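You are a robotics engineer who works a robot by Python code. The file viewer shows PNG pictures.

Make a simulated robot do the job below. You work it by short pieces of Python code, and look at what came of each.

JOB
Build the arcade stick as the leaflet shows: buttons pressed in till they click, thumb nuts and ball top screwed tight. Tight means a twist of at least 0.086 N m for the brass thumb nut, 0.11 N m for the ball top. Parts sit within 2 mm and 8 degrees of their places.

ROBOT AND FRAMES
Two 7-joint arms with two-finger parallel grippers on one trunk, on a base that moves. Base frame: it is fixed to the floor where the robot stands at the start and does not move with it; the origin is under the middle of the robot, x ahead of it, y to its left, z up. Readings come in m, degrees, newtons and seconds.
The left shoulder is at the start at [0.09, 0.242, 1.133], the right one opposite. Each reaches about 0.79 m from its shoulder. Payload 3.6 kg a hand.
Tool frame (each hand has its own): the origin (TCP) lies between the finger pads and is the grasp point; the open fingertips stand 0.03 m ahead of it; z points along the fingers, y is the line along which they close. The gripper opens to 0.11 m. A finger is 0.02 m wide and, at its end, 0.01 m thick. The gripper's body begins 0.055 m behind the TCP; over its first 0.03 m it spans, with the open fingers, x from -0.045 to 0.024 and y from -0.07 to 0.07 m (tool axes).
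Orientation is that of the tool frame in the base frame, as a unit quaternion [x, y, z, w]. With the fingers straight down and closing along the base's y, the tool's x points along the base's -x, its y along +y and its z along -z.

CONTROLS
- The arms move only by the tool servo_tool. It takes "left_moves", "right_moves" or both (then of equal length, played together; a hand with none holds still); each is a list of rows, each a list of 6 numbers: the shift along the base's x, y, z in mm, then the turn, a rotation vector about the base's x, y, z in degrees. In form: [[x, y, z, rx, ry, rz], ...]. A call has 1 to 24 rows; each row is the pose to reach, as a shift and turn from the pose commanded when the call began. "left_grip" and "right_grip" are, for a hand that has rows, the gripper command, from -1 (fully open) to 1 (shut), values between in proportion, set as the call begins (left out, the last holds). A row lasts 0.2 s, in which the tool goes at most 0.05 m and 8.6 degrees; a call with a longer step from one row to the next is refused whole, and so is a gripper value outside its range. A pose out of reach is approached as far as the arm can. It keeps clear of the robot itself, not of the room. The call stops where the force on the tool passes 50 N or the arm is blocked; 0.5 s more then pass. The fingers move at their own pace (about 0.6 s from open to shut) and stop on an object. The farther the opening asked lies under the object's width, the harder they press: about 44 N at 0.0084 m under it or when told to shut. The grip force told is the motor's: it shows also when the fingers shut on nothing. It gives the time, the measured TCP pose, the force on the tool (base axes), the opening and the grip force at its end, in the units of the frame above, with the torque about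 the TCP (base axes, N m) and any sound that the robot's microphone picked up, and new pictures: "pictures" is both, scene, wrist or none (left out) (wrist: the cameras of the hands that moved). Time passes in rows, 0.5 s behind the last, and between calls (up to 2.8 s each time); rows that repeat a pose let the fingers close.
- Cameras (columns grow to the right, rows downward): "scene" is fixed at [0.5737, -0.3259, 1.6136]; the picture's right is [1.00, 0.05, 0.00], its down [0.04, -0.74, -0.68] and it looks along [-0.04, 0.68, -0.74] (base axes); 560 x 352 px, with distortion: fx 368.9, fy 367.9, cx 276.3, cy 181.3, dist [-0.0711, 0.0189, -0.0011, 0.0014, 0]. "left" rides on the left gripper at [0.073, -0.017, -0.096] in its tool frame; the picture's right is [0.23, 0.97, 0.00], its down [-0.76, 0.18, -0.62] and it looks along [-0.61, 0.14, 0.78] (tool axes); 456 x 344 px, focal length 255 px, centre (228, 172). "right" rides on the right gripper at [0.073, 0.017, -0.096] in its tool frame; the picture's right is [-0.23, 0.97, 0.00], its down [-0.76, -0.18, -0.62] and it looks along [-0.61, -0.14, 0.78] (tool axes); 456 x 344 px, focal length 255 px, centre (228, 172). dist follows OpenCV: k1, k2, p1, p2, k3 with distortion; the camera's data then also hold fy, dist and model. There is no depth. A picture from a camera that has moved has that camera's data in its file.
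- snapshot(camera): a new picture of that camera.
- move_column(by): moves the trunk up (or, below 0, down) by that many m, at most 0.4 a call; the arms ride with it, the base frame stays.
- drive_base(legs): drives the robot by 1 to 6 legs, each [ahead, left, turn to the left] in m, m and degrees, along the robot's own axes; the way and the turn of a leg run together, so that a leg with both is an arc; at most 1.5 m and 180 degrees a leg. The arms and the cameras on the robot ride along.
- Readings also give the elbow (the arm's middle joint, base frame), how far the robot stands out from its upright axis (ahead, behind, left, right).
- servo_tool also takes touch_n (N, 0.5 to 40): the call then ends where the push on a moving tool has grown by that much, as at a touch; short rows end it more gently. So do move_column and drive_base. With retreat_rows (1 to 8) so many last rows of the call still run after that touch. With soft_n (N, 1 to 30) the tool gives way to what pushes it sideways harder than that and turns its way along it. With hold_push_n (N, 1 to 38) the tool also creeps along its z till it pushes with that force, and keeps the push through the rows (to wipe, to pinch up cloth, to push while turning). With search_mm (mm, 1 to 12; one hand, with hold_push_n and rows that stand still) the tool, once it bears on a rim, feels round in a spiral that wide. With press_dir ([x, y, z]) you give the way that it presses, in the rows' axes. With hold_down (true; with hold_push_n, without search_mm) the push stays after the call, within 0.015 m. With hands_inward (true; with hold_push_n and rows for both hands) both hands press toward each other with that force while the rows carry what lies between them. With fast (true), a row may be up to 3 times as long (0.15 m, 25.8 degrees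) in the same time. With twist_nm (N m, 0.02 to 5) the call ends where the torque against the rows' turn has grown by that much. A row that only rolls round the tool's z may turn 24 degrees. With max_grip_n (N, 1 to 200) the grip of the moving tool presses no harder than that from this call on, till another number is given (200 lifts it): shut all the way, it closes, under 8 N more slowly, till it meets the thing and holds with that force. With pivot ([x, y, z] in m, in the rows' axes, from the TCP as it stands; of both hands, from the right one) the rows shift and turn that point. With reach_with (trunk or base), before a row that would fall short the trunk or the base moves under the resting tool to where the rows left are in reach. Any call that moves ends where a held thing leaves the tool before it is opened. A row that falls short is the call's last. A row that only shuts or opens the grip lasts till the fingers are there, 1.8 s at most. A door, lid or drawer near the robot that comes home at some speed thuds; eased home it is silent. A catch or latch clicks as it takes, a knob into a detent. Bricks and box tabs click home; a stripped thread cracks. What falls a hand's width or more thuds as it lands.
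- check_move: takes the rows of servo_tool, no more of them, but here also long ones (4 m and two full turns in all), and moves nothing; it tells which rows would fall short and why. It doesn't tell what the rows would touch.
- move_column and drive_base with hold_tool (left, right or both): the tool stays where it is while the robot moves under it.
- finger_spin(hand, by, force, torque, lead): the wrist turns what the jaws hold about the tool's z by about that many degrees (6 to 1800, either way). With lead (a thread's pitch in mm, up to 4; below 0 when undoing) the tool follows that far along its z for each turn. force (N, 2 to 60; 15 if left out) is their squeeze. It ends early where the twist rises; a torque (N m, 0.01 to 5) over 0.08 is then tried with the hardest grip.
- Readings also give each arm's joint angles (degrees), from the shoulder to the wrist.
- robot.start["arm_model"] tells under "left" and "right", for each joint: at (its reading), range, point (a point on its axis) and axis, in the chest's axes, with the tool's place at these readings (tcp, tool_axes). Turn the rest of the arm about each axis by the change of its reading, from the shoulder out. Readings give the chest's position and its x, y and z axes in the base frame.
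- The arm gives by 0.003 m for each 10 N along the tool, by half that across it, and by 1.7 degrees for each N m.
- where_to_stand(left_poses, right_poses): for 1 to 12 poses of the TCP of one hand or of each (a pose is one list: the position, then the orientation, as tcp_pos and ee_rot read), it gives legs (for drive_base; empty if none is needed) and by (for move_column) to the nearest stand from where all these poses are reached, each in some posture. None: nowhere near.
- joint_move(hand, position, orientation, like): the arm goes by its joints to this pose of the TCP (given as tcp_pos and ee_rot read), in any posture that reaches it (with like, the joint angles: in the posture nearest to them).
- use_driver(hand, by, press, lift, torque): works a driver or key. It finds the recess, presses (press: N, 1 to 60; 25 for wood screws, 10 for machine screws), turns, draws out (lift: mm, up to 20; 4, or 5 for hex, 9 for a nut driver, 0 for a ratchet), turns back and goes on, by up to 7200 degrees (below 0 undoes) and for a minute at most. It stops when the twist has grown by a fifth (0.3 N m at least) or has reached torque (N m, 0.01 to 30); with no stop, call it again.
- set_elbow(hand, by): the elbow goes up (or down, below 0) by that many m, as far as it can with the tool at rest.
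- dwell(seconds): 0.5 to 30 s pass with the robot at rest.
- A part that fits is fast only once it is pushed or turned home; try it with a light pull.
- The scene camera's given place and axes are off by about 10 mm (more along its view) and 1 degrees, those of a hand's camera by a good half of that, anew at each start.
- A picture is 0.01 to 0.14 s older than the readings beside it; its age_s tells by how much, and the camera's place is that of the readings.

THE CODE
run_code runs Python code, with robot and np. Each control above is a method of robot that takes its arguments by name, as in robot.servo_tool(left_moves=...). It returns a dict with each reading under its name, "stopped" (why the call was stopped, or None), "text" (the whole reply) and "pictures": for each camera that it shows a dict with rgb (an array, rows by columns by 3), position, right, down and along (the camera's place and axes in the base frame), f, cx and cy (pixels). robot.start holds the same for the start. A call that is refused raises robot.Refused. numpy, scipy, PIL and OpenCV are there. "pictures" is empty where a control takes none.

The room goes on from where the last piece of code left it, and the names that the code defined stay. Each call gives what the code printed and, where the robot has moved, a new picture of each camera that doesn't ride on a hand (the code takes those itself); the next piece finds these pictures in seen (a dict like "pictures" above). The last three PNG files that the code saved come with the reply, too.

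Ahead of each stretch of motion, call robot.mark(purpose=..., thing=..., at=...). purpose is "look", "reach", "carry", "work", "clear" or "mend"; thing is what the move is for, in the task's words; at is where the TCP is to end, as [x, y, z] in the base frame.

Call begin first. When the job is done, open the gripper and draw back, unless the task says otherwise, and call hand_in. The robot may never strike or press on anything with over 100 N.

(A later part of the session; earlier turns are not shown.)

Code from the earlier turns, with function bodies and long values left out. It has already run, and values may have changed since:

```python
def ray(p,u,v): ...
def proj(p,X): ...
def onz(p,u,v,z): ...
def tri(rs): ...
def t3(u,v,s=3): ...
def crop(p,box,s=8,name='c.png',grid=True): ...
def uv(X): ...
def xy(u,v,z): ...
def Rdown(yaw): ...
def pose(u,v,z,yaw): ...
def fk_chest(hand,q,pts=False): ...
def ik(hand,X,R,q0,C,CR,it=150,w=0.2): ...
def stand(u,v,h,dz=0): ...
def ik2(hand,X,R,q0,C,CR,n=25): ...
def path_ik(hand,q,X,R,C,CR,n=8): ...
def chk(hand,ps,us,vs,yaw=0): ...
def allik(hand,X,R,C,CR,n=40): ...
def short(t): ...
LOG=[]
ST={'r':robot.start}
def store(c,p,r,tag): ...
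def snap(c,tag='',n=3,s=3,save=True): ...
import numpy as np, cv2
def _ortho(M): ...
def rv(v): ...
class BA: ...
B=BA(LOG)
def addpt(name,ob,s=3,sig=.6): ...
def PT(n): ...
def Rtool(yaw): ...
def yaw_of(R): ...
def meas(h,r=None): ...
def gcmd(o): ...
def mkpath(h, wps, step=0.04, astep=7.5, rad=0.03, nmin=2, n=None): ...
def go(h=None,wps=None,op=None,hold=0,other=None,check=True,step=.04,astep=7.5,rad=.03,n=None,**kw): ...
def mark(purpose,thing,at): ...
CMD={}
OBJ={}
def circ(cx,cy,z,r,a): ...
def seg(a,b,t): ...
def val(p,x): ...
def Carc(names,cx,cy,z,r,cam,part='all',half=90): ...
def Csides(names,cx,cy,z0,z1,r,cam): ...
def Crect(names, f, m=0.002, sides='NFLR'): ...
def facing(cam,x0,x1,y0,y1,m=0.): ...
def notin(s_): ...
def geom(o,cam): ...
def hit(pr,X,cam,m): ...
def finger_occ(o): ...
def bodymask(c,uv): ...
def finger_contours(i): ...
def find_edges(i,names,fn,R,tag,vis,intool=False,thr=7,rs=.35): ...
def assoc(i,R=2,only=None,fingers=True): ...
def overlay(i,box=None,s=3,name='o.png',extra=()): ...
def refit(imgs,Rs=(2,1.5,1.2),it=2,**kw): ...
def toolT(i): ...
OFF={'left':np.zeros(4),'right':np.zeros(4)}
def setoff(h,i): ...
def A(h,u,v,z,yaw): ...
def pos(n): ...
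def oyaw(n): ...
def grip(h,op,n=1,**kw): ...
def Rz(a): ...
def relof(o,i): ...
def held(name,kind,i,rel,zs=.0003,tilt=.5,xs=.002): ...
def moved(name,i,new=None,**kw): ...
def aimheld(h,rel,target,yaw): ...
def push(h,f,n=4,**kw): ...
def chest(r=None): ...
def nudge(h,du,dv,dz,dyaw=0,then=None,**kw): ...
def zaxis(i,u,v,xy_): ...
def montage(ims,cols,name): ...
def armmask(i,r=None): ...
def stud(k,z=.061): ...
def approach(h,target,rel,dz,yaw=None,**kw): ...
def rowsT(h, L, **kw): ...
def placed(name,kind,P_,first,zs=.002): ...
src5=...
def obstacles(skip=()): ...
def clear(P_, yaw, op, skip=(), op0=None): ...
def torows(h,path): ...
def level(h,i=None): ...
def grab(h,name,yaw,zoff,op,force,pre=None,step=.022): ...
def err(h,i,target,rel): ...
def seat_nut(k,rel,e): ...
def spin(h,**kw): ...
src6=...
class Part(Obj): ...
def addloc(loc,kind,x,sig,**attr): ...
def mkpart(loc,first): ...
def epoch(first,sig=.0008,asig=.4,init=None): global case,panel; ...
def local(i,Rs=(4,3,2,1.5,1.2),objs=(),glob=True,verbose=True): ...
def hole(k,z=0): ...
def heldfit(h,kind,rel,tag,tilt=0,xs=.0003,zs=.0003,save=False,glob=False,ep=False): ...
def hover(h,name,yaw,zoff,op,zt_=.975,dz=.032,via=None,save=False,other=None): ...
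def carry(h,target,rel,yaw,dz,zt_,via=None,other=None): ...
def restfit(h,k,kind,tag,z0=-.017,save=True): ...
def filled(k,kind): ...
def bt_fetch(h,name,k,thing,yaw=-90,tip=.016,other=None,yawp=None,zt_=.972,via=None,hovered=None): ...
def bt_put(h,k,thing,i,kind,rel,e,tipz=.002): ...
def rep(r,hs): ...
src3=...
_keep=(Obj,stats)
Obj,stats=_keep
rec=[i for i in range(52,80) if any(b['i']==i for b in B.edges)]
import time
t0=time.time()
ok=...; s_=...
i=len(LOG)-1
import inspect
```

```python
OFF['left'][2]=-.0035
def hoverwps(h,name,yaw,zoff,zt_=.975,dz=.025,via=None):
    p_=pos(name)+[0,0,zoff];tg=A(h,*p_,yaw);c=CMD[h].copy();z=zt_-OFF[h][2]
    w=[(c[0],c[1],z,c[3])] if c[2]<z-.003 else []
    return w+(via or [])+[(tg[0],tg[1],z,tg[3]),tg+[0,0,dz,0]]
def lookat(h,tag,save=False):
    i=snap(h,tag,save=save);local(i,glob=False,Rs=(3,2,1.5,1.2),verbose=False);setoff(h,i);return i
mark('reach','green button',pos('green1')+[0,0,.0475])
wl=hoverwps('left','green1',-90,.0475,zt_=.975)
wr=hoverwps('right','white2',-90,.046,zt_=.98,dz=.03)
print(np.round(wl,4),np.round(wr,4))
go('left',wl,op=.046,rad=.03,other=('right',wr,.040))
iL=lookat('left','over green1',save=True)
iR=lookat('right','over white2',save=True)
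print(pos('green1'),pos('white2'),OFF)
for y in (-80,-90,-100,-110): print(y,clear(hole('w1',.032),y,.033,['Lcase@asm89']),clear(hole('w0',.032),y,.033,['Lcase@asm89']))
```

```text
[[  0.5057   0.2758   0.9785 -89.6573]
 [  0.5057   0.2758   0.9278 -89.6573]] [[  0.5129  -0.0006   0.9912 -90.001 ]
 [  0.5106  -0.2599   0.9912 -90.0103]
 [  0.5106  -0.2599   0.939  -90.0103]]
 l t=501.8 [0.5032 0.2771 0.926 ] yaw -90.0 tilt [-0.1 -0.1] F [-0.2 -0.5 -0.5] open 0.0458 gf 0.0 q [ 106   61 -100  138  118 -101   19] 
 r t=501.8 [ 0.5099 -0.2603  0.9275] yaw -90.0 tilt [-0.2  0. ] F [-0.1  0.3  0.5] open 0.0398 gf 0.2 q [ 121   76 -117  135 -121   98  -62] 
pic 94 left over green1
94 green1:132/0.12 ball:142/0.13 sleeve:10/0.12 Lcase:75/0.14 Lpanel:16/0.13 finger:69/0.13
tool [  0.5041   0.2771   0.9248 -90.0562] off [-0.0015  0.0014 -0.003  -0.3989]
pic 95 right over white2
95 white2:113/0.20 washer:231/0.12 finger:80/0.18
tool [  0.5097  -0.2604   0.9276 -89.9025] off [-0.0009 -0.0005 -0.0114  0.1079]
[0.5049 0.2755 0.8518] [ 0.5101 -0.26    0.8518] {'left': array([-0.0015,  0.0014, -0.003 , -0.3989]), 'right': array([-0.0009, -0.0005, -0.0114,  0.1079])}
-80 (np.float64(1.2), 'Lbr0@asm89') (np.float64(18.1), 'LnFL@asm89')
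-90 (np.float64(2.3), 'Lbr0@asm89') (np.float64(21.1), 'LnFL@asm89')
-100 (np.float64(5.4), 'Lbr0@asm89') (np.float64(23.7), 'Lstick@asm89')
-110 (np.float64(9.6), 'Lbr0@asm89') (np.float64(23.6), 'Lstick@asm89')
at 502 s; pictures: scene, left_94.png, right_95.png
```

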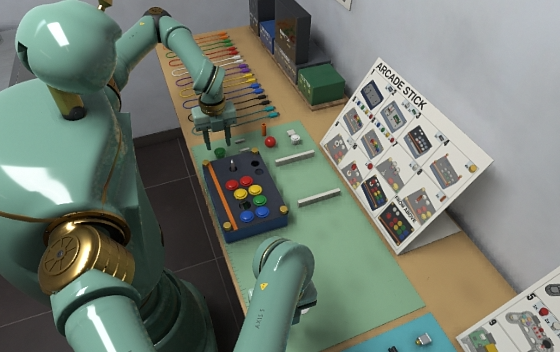

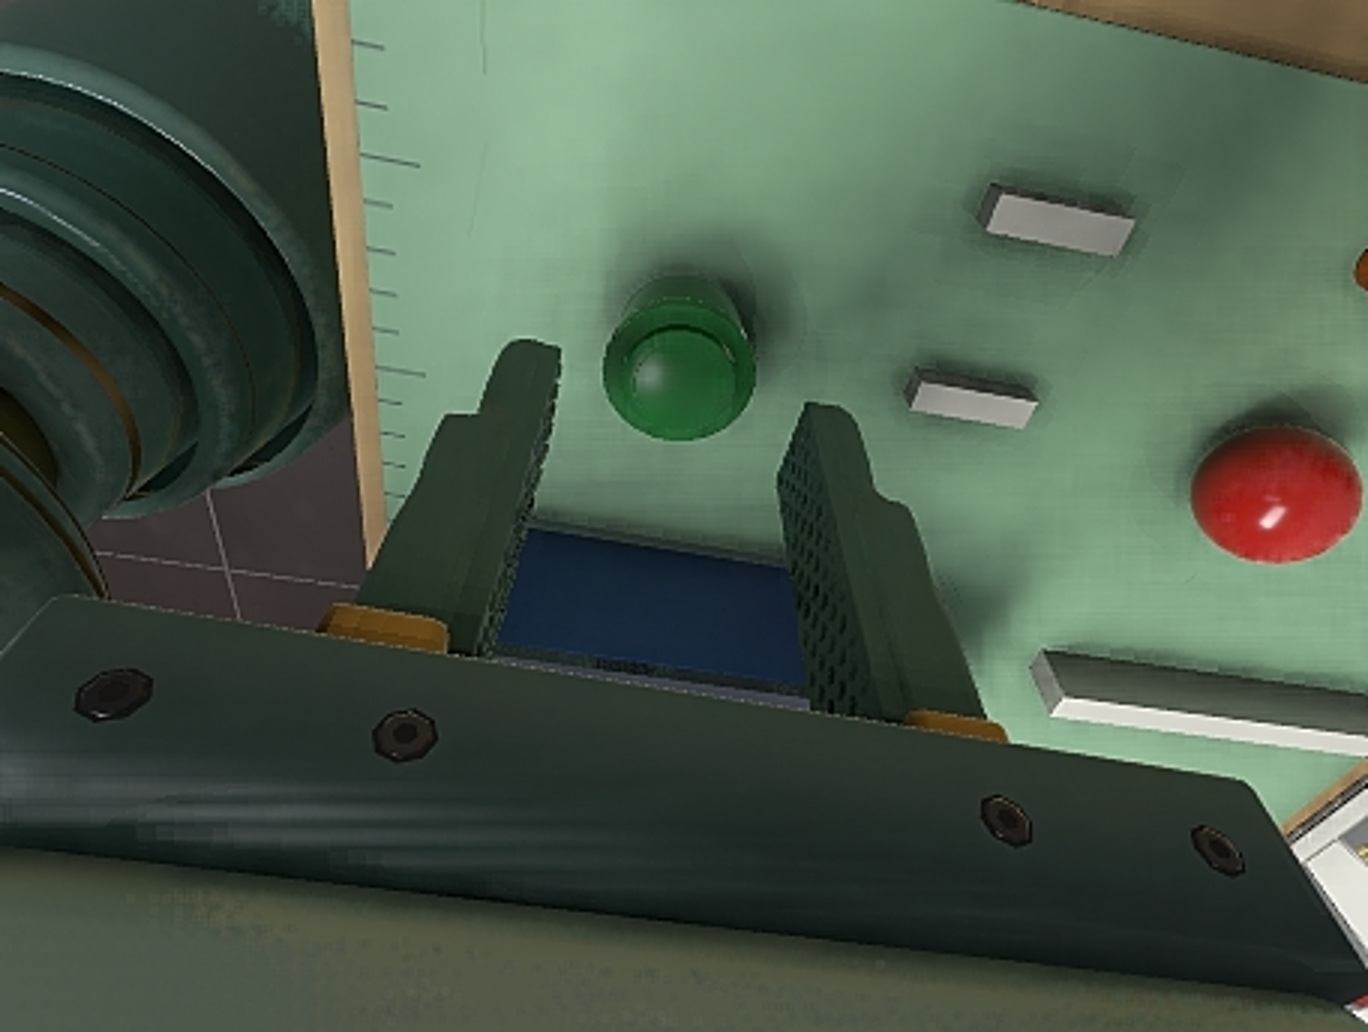

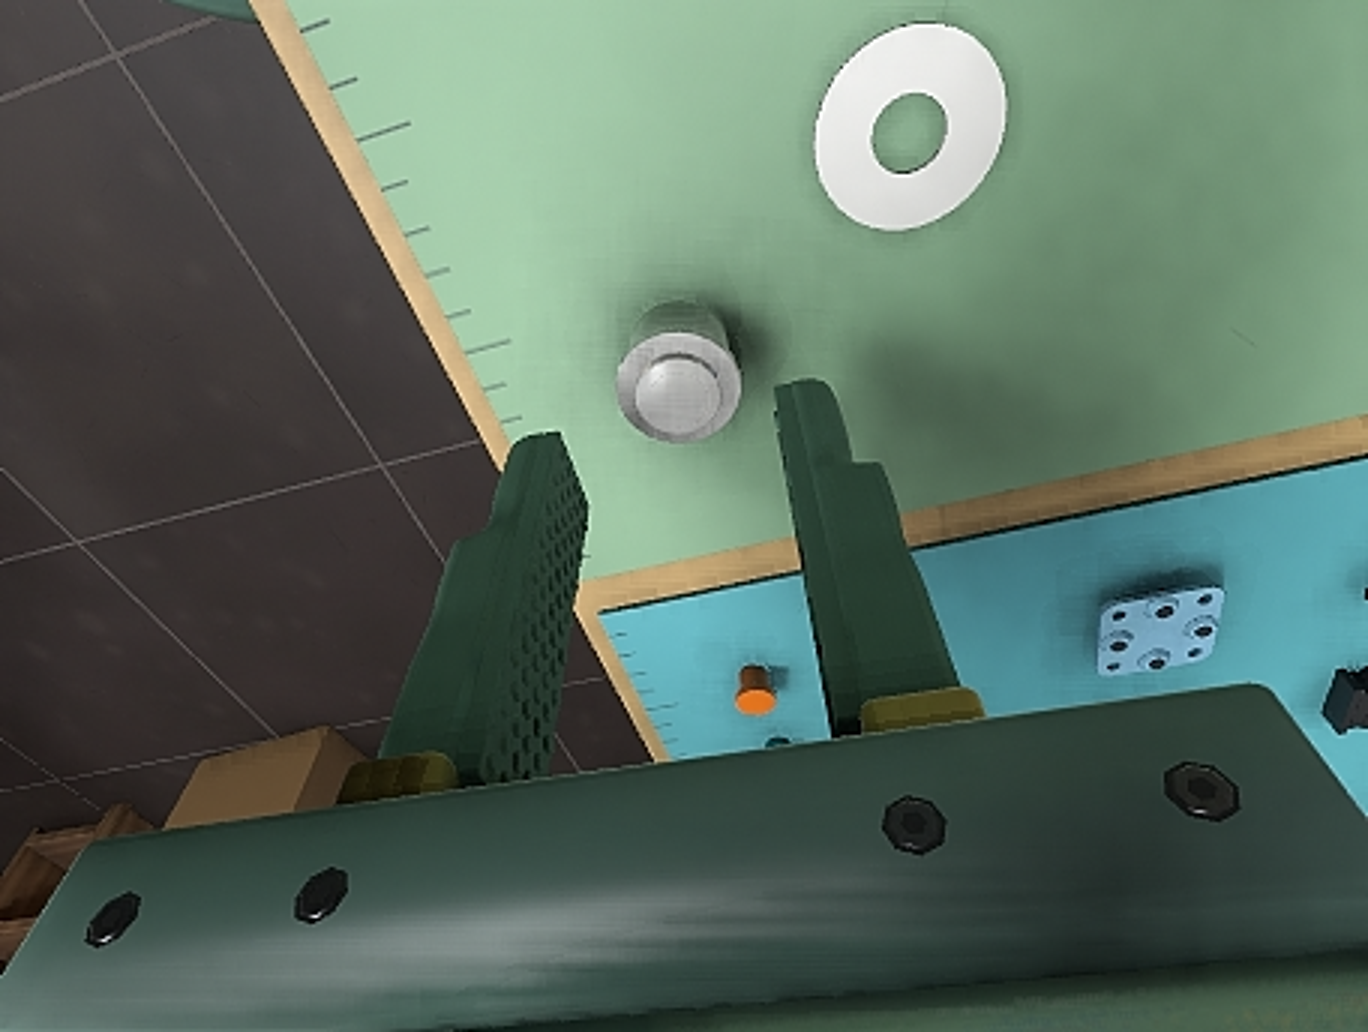

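```python
def bt_fetch2(h,name,k,thing,i,yaw=-90,tip=.016,yawp=None,zc=.982,via=None,other=None,save=False):
    kind=OBJ[name].kind;op=.046 if kind=='bt' else .040;yawp=yaw if yawp is None else yawp
    level(h,i)
    i,rel=grab(h,name,yawp,tip+.03,op,20)
    mark('carry',thing,hole(k,.032))
    carry(h,hole(k),rel,yaw,.005,zc,via=via,other=other)
    i,o,r_=heldfit(h,kind,rel,f'{name} over {k}',tilt=1,ep=True,save=save)
    rel[0]=(rel[0]+r_[0])/2;e=err(h,i,hole(k),rel)
    return i,kind,rel,e
print(clear(hole('g1',.04),-90,.039,['Lcase@asm89']))
s_=bt_fetch2('left','green1','g1','green button',iL,tip=.0175,zc=1.002,save=True)
```

```text
(np.float64(-5.5), 'Lbg0@asm89')
levelling by [ 0.15 -0.15  0.  ]
clearance (np.float64(51.5), 'Lcase@asm89')
 l t=502.9 [0.5059 0.275  0.9001] yaw -90.0 tilt [0.1 0.3] F [ 0.2  0.5 -0.2] open 0.0458 gf 0.1 q [ 102   60 -102  137  112  -99   19] 
 l t=504.2 [0.5058 0.2749 0.9001] yaw -90.0 tilt [-0.1  0.3] F [-0.9 -0.6 -0.1] open 0.0321 gf 16.5 q [ 102   60 -102  137  112  -99   19] 
pic 96 left green1 gripped
96 ball:83/0.18 green1G:65/0.61
   green1G_u=504.88 green1G_v=275.96 i96_t0=-0.69 i96_r0=0.02 i96_t1=1.59 i96_r1=0.13 i96_t2=-0.14 i96_r2=0.07
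rel [-0.     -0.0004 -0.0492 89.9538]
tool [  0.5054   0.2756   0.9009 -89.9524] off [-0.001   0.0015 -0.0013 -0.3513]
 l t=507.0 [0.5175 0.0337 0.9589] yaw -90.0 tilt [0.1 0.3] F [0.4 0.3 0.1] open 0.0321 gf 17.1 q [ 113   10 -100  112  127  -94   39] 
pic 97 left green1 over g1
97 Lpanel:179/0.09 LnFR:21/0.10 LnNR:21/0.11 Lbr0:97/0.18 Lby0:161/0.13 Lbg0:90/0.12 Lbb0:19/0.20 Lbr1:73/0.09 Lby1:169/0.13 Lbb1:43/0.10 btH97:116/0.20
   asm97_u=526.96 asm97_v=92.78 asm97_yaw=2.07 i97_t0=-0.20 i97_r0=-0.09 i97_t1=0.52 i97_r1=0.05 i97_t2=-0.78 i97_r2=-0.00 btH97_u=518.12 btH97_v=33.08 btH97_z=909.84 btH97_r0=1.60 btH97_r1=-1.28
rel [ 0.0003  0.0004 -0.0485] [ 1.3865 -1.3424]
tool [  0.5178   0.0332   0.9584 -89.9889] off [-0.0004 -0.0001 -0.0028 -0.3402]
err [-0.0002  0.001  -0.0035]
at 507 s; pictures: scene, left_97.png
```

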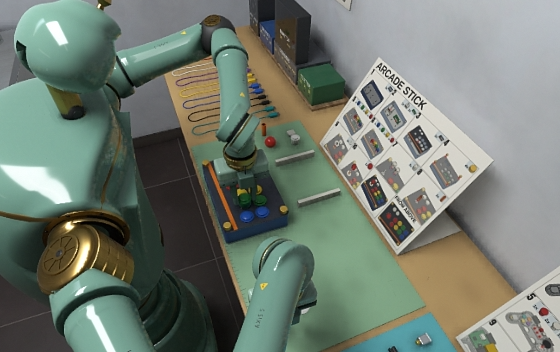

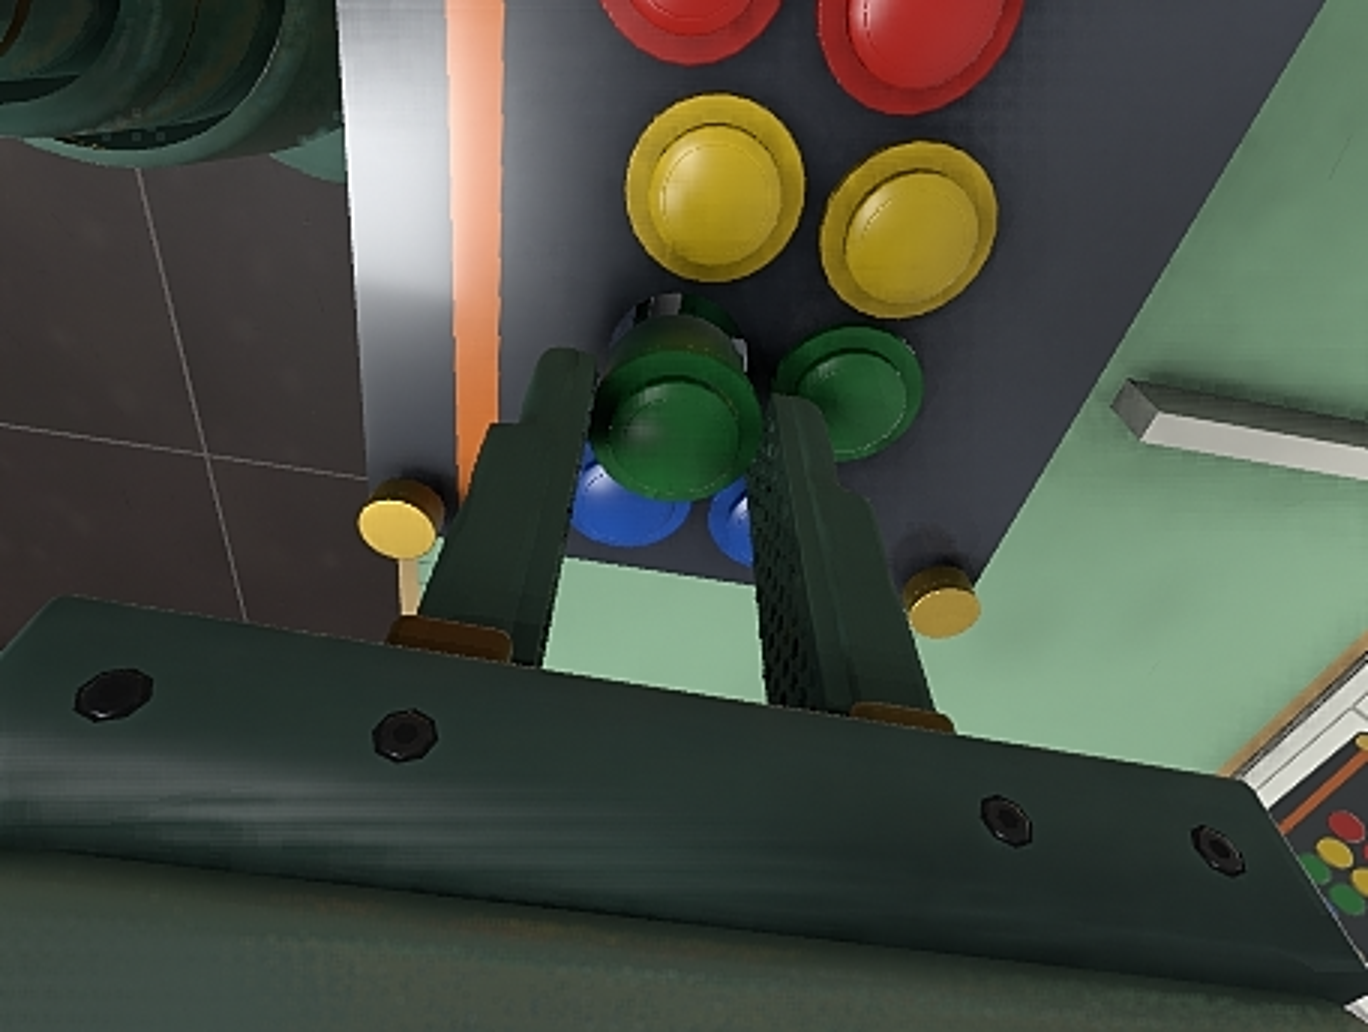

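```python
ok=bt_put('left','g1','green button',*s_,tipz=.0095)
print(ok)
```

```text
l t=508.5 [0.5174 0.0358 0.9469] yaw -90.0 tilt [0.1 0.2] F [-0.2 -1.2  0.5] open 0.0321 gf 16.9 q [ 112   10 -100  113  125  -94   39] 
 l t=509.1 [0.5158 0.0354 0.9449] yaw -90.1 tilt [0.1 0.2] F [-0.1  0.   1.2] open 0.0391 gf 0.0 q [ 112   10 -101  113  124  -93   39] 
pic 98 left let go
 l t=509.9 [0.5168 0.0358 0.9535] yaw -90.0 tilt [0.1 0.2] F [-0.6 -0.2  1.4] open 0.0391 gf 0.0 q [ 113   10 -100  113  126  -94   39] 
pic 99 left rest
99 Lpanel:147/0.07 Lbr0:109/0.18 Lby0:164/0.13 Lbg0:92/0.19 Lbb0:43/0.11 Lbr1:86/0.08 Lby1:171/0.14 Lbb1:105/0.09 btR99:139/0.09 finger:86/0.14
tool [  0.5179   0.0347   0.9525 -89.9609] off [-0.0002  0.0004 -0.002  -0.3121]
button [-0.0118 -0.0579 -0.0183] rim gap mm 1.65
 l t=510.5 [0.5164 0.036  0.9531] yaw -90.0 tilt [0.1 0.3] F [ 0.1  0.4 -0.2] open 0.0002 gf 32.6 q [ 113   10 -100  113  126  -94   39] 
 l t=512.1 [0.517  0.0339 0.9447] yaw -90.0 tilt [0.1 0.2] F [ 0.8 -0.7  1.7] open 0.0002 gf 32.0 q [ 112   10 -101  113  124  -93   39] heard: snap | stopped in row 5 (left hand): the force on the tool changed 
pic 100 left pressed g1
100 Lpanel:159/0.12 LnFR:74/0.14 LnNR:81/0.12 Lbr0:114/0.20 Lby0:175/0.14 Lbg0:117/0.16 Lbb0:10/0.06 Lbr1:89/0.09 Lby1:181/0.14
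tool [  0.5171   0.0335   0.944  -90.0058] off [-0.0006 -0.0004 -0.0027 -0.3571]
== fingertip over panel mm 8.3 snap
True
at 512 s; pictures: scene
```

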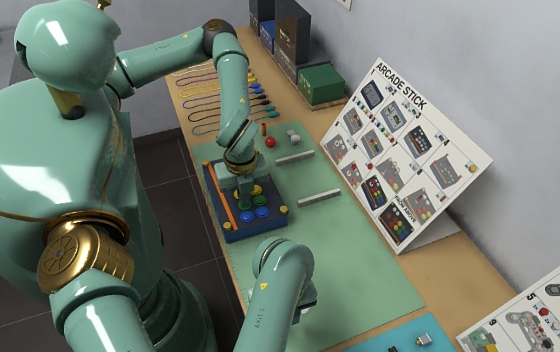

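```python
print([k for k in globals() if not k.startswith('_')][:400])
overlay(iR,(180,80,280,170),10,'ov.png') 
```

```text
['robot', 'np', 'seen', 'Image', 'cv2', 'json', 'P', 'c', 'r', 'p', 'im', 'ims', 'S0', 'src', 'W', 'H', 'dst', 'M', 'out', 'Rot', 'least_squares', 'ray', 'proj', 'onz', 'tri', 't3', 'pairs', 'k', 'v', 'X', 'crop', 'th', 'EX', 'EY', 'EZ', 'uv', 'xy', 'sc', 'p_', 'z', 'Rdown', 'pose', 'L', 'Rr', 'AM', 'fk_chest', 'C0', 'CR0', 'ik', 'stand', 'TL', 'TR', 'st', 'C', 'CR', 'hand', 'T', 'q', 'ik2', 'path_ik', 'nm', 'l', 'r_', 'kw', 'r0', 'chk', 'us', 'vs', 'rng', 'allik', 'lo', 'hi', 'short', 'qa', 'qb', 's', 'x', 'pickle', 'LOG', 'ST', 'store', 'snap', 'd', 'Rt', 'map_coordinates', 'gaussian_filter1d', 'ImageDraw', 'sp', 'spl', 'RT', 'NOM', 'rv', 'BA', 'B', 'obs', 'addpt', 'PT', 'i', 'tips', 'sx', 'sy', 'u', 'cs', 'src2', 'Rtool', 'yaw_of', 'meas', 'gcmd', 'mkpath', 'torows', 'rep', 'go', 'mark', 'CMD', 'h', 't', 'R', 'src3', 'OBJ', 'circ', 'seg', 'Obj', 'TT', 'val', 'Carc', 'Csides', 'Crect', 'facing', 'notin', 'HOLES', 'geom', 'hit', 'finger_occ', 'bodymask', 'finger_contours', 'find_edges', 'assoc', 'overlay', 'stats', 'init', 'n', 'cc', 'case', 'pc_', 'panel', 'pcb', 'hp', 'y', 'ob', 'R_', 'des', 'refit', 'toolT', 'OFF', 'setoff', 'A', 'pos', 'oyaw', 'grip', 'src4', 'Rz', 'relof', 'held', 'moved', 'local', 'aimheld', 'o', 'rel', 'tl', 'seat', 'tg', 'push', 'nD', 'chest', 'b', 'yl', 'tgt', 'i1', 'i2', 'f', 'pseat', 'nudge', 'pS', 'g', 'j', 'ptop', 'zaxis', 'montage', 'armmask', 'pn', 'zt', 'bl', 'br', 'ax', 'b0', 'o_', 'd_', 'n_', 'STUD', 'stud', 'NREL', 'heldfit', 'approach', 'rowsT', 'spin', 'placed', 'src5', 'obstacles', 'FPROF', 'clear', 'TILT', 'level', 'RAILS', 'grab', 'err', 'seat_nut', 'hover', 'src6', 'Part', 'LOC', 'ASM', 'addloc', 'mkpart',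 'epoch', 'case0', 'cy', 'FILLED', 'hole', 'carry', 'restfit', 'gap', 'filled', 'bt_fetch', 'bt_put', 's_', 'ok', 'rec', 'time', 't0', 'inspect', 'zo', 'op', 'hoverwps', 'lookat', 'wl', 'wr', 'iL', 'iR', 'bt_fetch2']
at 512 s; pictures: ov.png
```

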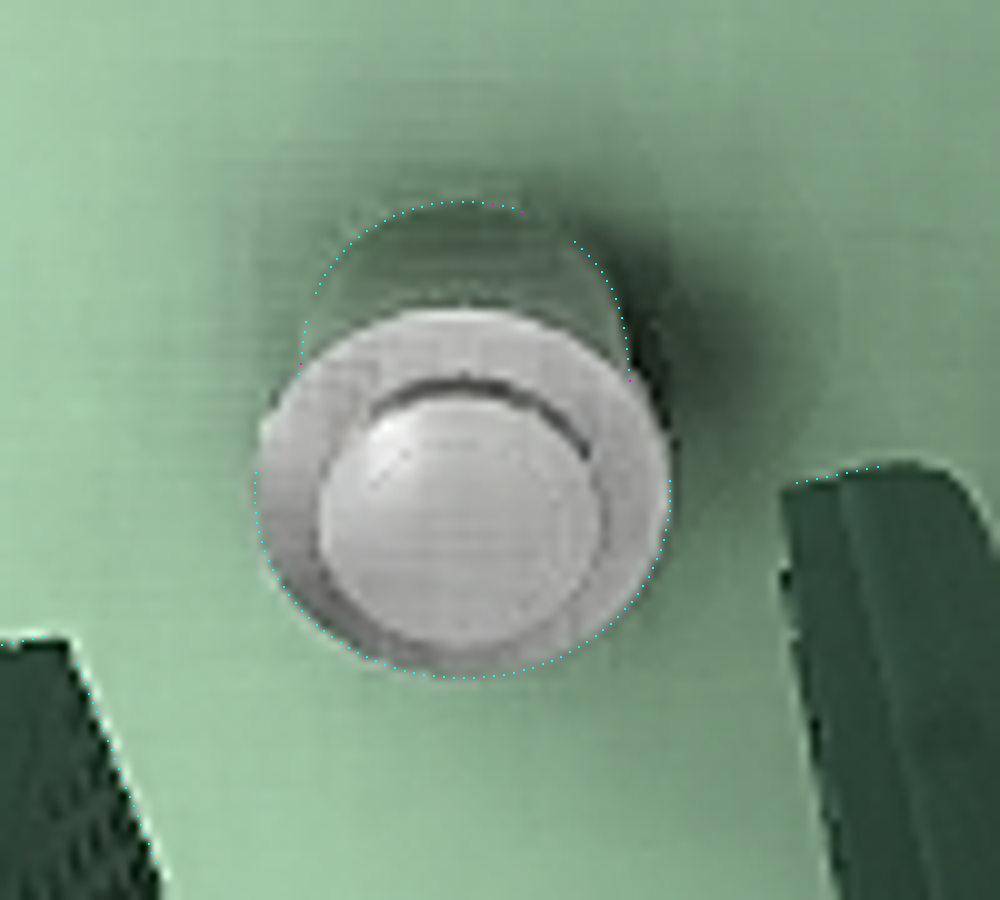

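```python
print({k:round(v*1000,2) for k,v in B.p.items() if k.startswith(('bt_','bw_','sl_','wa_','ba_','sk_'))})
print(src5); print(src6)
mark('reach','white button',pos('white2')+[0,0,.046])
level('right',iR)
wl=hoverwps('left','white1',-90,.046,zt_=.985,dz=.028)
p_=pos('white2')+[0,0,.046]
go('left',wl,op=.040,rad=.03,other=('right',[A('right',*p_,-90)],.040))
iL=lookat('left','over white1',save=True)
```

```text
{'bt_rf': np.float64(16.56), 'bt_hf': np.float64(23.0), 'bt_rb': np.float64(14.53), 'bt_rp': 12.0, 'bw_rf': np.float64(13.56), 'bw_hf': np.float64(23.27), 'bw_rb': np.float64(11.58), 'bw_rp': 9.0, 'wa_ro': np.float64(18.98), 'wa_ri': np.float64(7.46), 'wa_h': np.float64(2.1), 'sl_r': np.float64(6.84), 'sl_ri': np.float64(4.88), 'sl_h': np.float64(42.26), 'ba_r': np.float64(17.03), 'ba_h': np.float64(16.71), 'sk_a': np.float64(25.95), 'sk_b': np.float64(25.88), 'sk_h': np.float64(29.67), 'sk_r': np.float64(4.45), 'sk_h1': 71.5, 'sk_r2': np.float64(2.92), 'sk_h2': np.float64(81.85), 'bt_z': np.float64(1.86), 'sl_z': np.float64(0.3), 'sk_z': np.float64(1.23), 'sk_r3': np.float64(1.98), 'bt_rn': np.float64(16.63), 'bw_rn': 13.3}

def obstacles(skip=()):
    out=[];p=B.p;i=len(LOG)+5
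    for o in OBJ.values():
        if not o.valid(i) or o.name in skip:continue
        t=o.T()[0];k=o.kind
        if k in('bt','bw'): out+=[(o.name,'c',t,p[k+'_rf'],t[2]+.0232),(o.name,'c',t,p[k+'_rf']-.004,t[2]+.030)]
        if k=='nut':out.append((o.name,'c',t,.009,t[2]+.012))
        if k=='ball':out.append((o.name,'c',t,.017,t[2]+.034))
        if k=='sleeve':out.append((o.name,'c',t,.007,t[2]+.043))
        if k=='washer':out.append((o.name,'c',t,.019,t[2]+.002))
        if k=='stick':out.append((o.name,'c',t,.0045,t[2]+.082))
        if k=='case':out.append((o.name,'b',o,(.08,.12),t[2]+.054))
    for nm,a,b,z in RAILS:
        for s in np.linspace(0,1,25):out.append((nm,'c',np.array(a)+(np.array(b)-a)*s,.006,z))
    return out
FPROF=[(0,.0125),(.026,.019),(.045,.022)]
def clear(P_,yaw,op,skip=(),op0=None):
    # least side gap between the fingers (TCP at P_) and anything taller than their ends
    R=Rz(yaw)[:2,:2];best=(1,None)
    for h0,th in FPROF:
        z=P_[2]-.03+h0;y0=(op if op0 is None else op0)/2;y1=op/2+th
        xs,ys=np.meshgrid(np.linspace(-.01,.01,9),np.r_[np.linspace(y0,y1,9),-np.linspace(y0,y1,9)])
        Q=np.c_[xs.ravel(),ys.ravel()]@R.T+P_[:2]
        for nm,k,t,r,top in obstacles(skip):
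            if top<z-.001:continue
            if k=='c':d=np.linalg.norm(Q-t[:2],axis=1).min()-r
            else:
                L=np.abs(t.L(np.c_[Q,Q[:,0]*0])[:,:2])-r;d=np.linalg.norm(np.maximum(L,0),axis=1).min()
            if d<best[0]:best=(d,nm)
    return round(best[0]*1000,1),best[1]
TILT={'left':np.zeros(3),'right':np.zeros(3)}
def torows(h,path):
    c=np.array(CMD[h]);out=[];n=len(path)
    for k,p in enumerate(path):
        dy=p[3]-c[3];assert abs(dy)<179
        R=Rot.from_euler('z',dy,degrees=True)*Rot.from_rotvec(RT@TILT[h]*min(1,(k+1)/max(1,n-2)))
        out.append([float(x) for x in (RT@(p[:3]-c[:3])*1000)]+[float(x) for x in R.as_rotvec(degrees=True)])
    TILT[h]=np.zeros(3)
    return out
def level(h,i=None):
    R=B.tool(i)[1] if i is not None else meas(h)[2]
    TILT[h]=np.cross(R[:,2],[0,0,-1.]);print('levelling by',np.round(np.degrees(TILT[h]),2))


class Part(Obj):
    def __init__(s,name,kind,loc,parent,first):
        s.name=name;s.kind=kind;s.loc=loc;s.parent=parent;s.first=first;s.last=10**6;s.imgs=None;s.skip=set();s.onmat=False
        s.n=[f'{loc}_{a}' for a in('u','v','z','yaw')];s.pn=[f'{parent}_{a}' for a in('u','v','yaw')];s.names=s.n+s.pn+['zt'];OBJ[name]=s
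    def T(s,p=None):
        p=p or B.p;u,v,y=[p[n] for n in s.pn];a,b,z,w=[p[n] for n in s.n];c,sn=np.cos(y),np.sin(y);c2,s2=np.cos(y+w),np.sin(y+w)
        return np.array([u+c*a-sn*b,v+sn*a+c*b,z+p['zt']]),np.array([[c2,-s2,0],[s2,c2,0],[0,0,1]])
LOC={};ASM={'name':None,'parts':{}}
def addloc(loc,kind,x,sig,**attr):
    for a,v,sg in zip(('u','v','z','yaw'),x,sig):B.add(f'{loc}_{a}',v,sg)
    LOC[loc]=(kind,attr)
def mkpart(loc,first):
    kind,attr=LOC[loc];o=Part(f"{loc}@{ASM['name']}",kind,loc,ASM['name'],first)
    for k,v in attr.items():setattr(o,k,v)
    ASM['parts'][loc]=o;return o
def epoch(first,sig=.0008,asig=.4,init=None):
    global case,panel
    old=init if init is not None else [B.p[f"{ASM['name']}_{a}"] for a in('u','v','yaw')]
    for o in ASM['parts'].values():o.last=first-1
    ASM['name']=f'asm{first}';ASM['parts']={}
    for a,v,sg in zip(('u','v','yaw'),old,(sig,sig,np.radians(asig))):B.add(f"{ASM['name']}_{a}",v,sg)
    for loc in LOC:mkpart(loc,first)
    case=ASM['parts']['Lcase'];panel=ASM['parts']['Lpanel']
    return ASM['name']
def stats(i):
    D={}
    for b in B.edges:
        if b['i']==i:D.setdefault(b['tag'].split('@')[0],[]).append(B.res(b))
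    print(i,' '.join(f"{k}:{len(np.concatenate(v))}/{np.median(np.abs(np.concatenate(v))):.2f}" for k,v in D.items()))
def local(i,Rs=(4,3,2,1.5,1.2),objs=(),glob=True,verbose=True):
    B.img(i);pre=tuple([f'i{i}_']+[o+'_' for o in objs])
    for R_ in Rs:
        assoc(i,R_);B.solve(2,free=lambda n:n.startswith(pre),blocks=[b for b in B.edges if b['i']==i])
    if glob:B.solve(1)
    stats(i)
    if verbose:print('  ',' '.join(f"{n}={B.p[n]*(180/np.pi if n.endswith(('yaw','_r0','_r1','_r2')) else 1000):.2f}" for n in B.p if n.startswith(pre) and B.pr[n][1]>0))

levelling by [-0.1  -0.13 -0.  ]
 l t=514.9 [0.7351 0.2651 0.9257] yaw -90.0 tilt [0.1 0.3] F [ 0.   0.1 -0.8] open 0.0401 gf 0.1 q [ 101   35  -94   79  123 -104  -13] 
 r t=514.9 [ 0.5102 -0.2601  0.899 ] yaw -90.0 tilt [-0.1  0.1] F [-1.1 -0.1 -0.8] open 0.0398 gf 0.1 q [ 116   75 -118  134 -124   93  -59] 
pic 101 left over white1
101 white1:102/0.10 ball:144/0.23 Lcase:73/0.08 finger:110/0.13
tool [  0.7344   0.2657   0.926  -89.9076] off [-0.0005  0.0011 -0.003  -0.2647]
at 515 s; pictures: scene, left_101.png
```

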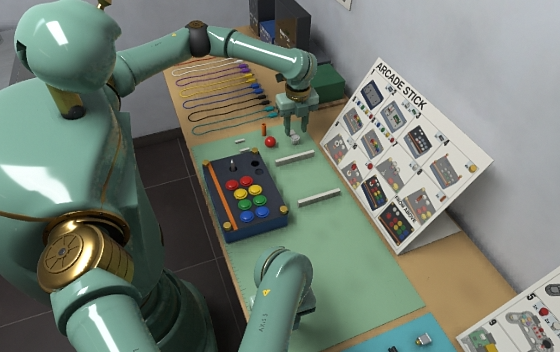

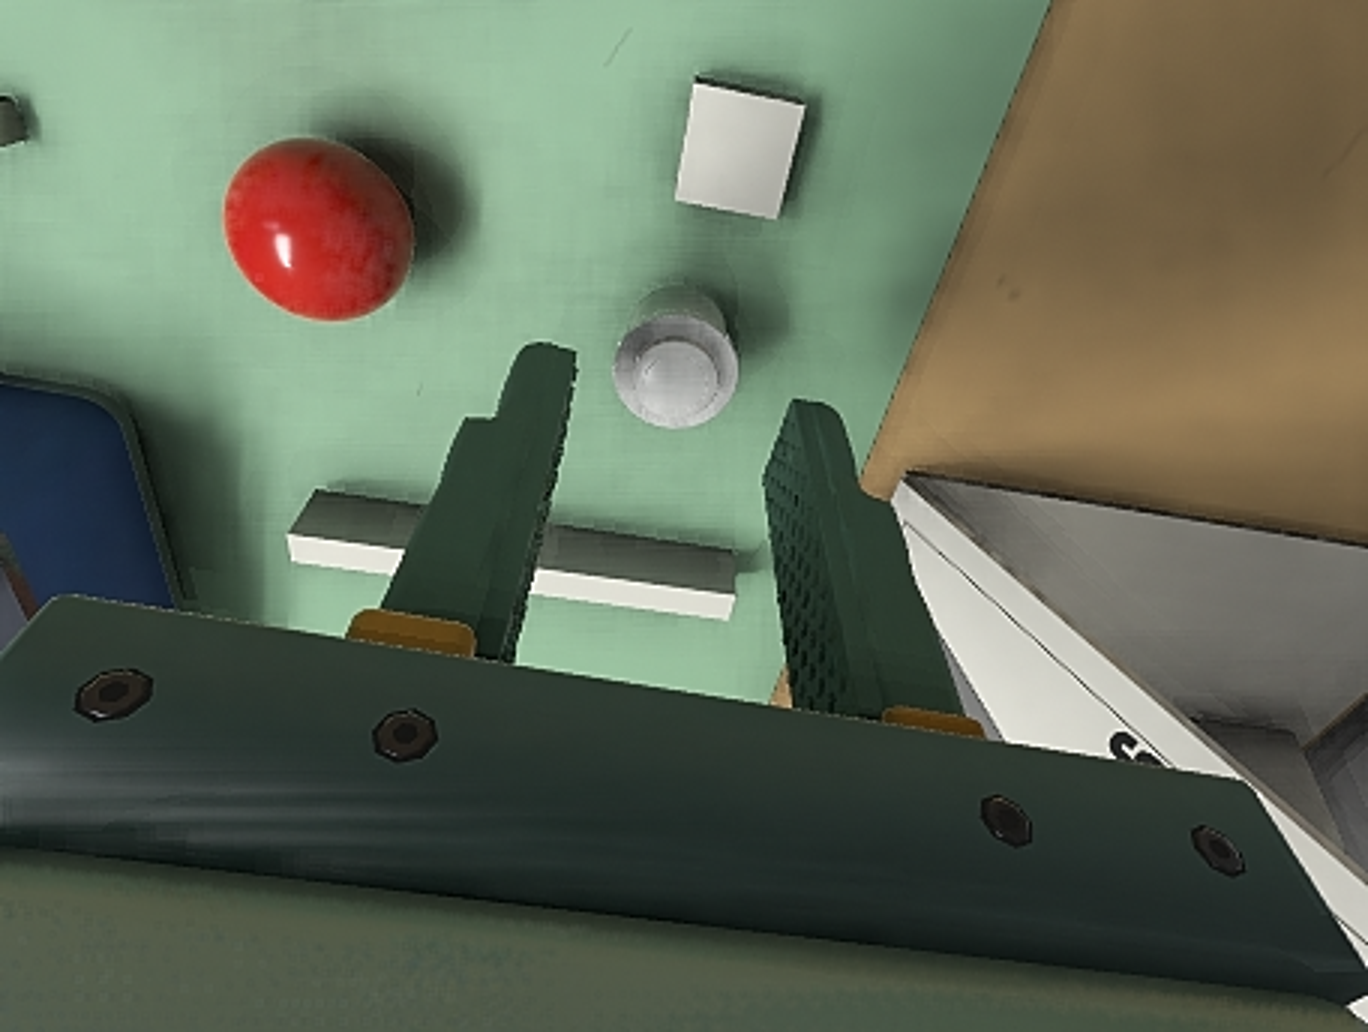

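```python
def grab_here(h,name,force):
    grip(h,0,max_grip_n=force)
    i=snap(h,name+' gripped',save=False);LOG[i]['free']=False
    o=moved(name,i,name+'G',sig=(.002,.002,0,0));o.last=i
    local(i,objs=[name+'G'],glob=False,Rs=(3,2,1.5,1.2));rel,tl=relof(o,i);print('rel',rel);setoff(h,i)
    return i,np.array([rel[0],0,rel[2],0])
i,rel=grab_here('right','white2',20)
mark('carry','white button',hole('w1',.032))
level('left',iL)
carry('right',hole('w1'),rel,-105,.005,.982,other=('left',[A('left',*(pos('white1')+[0,0,.046]),-90)],.040))
i,o,r_=heldfit('right','bw',rel,'white2 over w1',tilt=1,ep=True,save=True)
rel[0]=(rel[0]+r_[0])/2;e=err('right',i,hole('w1'),rel)
s_=(i,'bw',rel,e)
```

```text
r t=516.3 [ 0.51   -0.2596  0.8989] yaw -90.1 tilt [ 0.2 -0.1] F [ 0.4 -0.3 -0.2] open 0.0261 gf 16.7 q [ 116   75 -118  134 -125   93  -58] 
pic 102 right white2 gripped
102 washer:243/0.09 white2G:82/0.17
   white2G_u=509.87 white2G_v=-259.70 i102_t0=0.23 i102_r0=0.00 i102_t1=0.04 i102_r1=0.00 i102_t2=0.15 i102_r2=-0.00
rel [ 0.0005 -0.0004 -0.0466 90.0386]
tool [  0.5101  -0.2591   0.8984 -90.0383] off [-0.0009  0.0003 -0.0108  0.0695]
levelling by [-0.24 -0.02 -0.  ]
 r t=519.8 [0.5821 0.1299 0.9578] yaw -104.8 tilt [0.1 0.2] F [-0.2 -0.1 -1.2] open 0.0261 gf 16.9 q [ 110   -1  -98   88 -111   98  -17] 
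 l t=519.8 [0.7352 0.2641 0.8997] yaw -90.0 tilt [0.1 0.2] F [ 0.7 -0.1 -0.9] open 0.0401 gf 0.1 q [  97   34  -94   78  119 -100  -14] 
pic 103 right white2 over w1
103 Lpanel:435/0.11 Lstick:99/0.14 LnFL:54/0.15 LnNL:31/0.20 Lbr0:10/0.05 Lby0:93/0.11 Lbg0:46/0.09 Lbb0:6/0.09 Lbr1:32/0.11 Lby1:9/0.14 Lbg1:37/0.14 bwH103:91/0.08
   asm103_u=526.75 asm103_v=93.29 asm103_yaw=2.00 i103_t0=0.21 i103_r0=0.08 i103_t1=-0.51 i103_r1=-0.16 i103_t2=0.40 i103_r2=0.01 bwH103_u=582.27 bwH103_v=129.58 bwH103_z=911.41 bwH103_r0=-0.19 bwH103_r1=-0.31
rel [ 0.0005 -0.0002 -0.0465] [-0.4028 -0.0777]
tool [   0.5824    0.1298    0.958  -104.8566] off [-0.001  -0.001  -0.0101  0.2129]
err [-0.0004  0.0015 -0.0057]
at 520 s; pictures: scene, right_103.png
```

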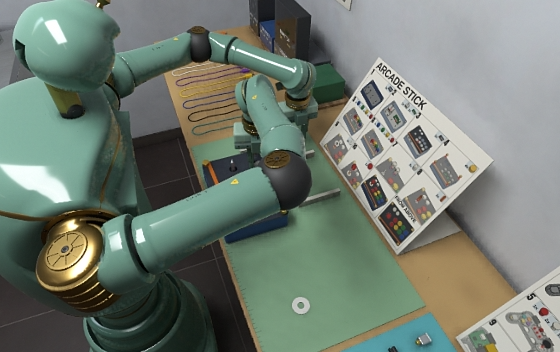

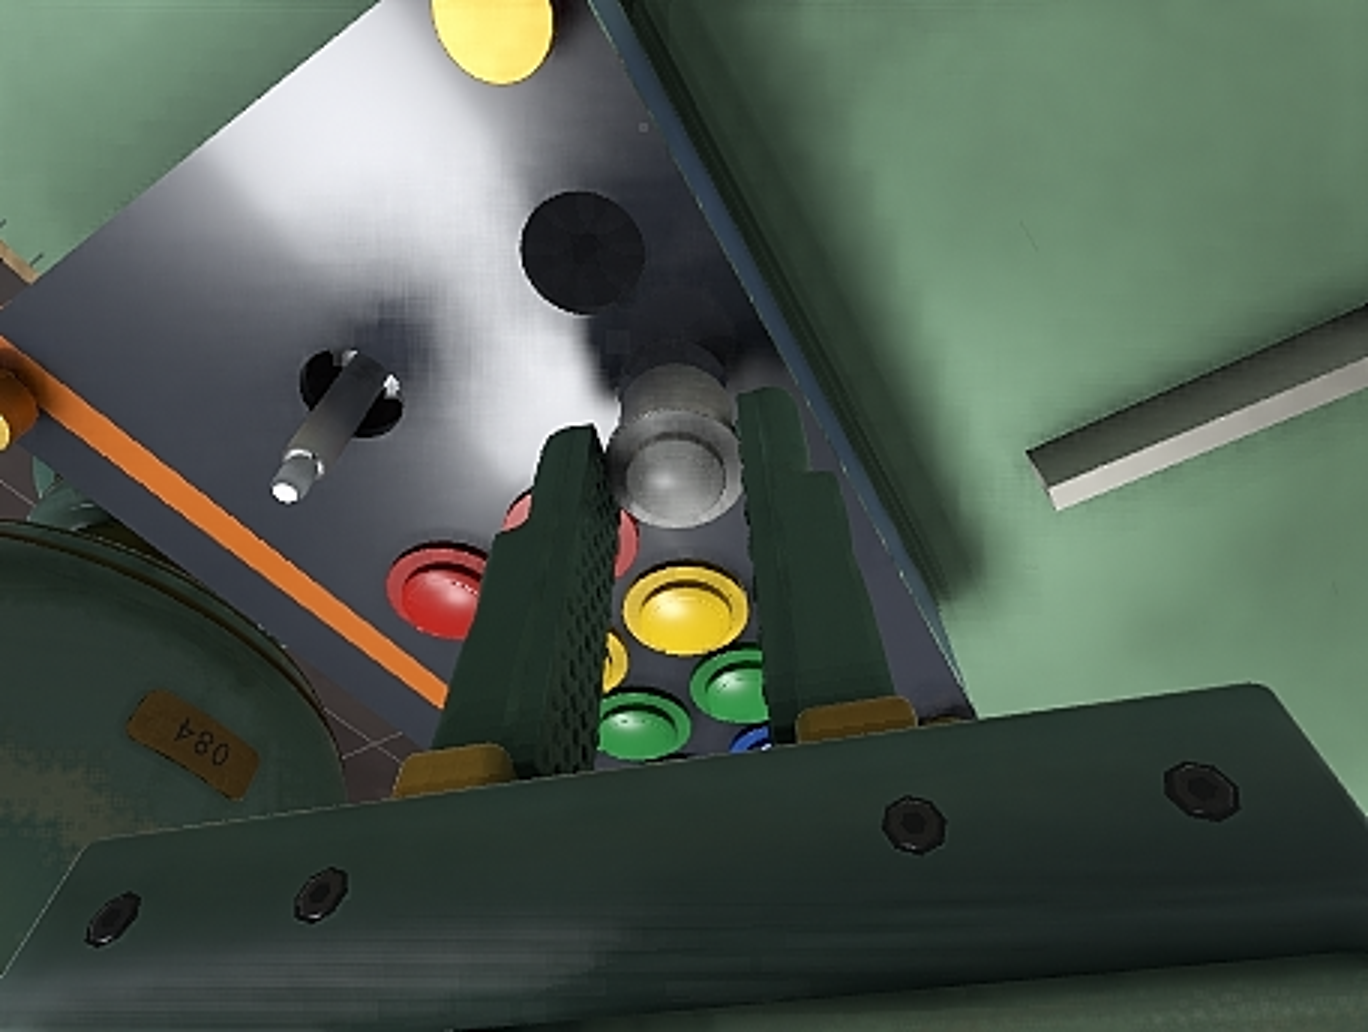

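```python
ok=bt_put('right','w1','white button',*s_,tipz=.002)
print(ok)
```

```text
r t=521.5 [0.5811 0.1318 0.9365] yaw -104.9 tilt [0.1 0.1] F [ 0.8 -1.8  0.2] open 0.0261 gf 16.8 q [ 107   -2 -100   88 -112   96  -16] 
 r t=522.1 [0.5807 0.133  0.937 ] yaw -104.8 tilt [0.1 0.1] F [-0.8 -0.   0. ] open 0.033 gf 0.0 q [ 107   -2 -100   88 -112   96  -16] 
pic 104 right let go
 r t=523.2 [0.5827 0.1306 0.9502] yaw -104.8 tilt [0.1 0.1] F [ 0.1 -0.6 -0.3] open 0.033 gf 0.1 q [ 109   -2  -99   88 -111   97  -16] 
pic 105 right rest
105 Lpanel:412/0.11 Lstick:107/0.11 LnFL:75/0.16 LnNL:22/0.16 Lbr0:30/0.10 Lby0:102/0.10 Lbg0:45/0.16 Lbr1:13/0.14 Lby1:29/0.14 Lbg1:35/0.11 bwR105:113/0.17 finger:112/0.14
tool [   0.5822    0.1317    0.9507 -104.8329] off [-0.0007 -0.0007 -0.0111  0.2367]
button [ 0.0563  0.0363 -0.0188] rim gap mm 1.25
 r t=523.8 [0.5824 0.131  0.9507] yaw -104.8 tilt [0.1 0.1] F [ 0.   0.3 -0.2] open 0.0 gf 33.6 q [ 109   -2  -99   88 -111   97  -16] 
 r t=525.5 [0.5821 0.1324 0.9438] yaw -104.8 tilt [0.1 0.1] F [ 0.5 -0.1  2. ] open 0.0 gf 34.1 q [ 108   -2 -100   88 -112   97  -16] heard: snap | stopped in row 5 (right hand): the force on the tool changed
pic 106 right pressed w1
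106 Lpanel:521/0.14 Lstick:103/0.09 LnFL:85/0.18 Lbr0:9/0.27 Lbr1:82/0.18
tool [   0.5825    0.1319    0.9444 -104.8702] off [-0.0003  0.0001 -0.0106  0.1993]
== fingertip over panel mm 8.7 snap
True
at 525 s; pictures: scene
```

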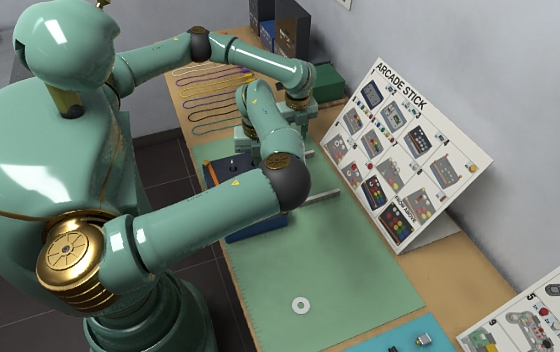

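```python
mark('reach','white button',pos('white1')+[0,0,.046])
i,rel=grab_here('left','white1',20)
mark('carry','white button',hole('w0',.032))
wr=hoverwps('right','washer',-90,.0305,zt_=.975,dz=.022)
print(clear(hole('w0',.032),-90,.033,['Lcase@asm103']))
carry('left',hole('w0'),rel,-90,.005,.982,other=('right',wr,.050))
i,o,r_=heldfit('left','bw',rel,'white1 over w0',tilt=1,ep=True,save=True)
rel[0]=(rel[0]+r_[0])/2;e=err('left',i,hole('w0'),rel)
s_=(i,'bw',rel,e)
iR=lookat('right','over washer',save=True)
```

```text
l t=526.8 [0.735  0.2647 0.8998] yaw -90.0 tilt [-0.1  0.1] F [-0.2 -0.5  0.8] open 0.0262 gf 17.5 q [  97   34  -94   78  120 -100  -14] 
pic 107 left white1 gripped
107 ball:150/0.24 Lcase:35/0.07 white1G:87/0.06
   white1G_u=733.23 white1G_v=263.75 i107_t0=-1.39 i107_r0=-0.01 i107_t1=0.25 i107_r1=-0.02 i107_t2=-1.48 i107_r2=-0.01
rel [ 0.0006  0.0001 -0.046  89.987 ]
tool [  0.7332   0.2642   0.8978 -89.9869] off [-0.0017  0.0011 -0.003  -0.2516]
(np.float64(14.9), 'Lbw1@asm103')
 l t=529.9 [0.5824 0.1657 0.9585] yaw -90.0 tilt [-0.1  0.1] F [-0.3 -0.3 -1.1] open 0.0262 gf 17.6 q [ 109   34  -99  116  126 -101   22] 
 r t=529.9 [ 0.5659 -0.2264  0.9043] yaw -90.1 tilt [0.1 0.1] F [-0.2 -1.6  0.2] open 0.0497 gf 0.2 q [ 113   62 -114  124 -119   90  -56] 
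pic 108 left white1 over w0
108 Lpanel:290/0.12 Lstick:90/0.19 LnFL:96/0.26 LnNL:32/0.16 Lbr0:5/0.03 Lbr1:115/0.09 Lby1:27/0.19 Lbw1:41/0.08 bwH108:92/0.11
   asm108_u=526.97 asm108_v=92.83 asm108_yaw=1.98 i108_t0=-0.21 i108_r0=-0.02 i108_t1=0.46 i108_r1=0.08 i108_t2=-0.72 i108_r2=-0.01 bwH108_u=582.13 bwH108_v=164.53 bwH108_z=911.53 bwH108_r0=-0.21 bwH108_r1=-0.11
rel [ 0.0006  0.0002 -0.046 ] [-0.3676 -0.3144]
tool [  0.5821   0.165    0.9575 -90.0162] off [-0.0006  0.0005 -0.0022 -0.2678]
err [-0.0008 -0.     -0.0058]
pic 109 right over washer
109 washer:218/0.08 finger:123/0.13
tool [  0.5653  -0.2259   0.9041 -90.0928] off [-0.0009 -0.0007 -0.0113  0.1065]
at 530 s; pictures: scene, left_108.png, right_109.png
```

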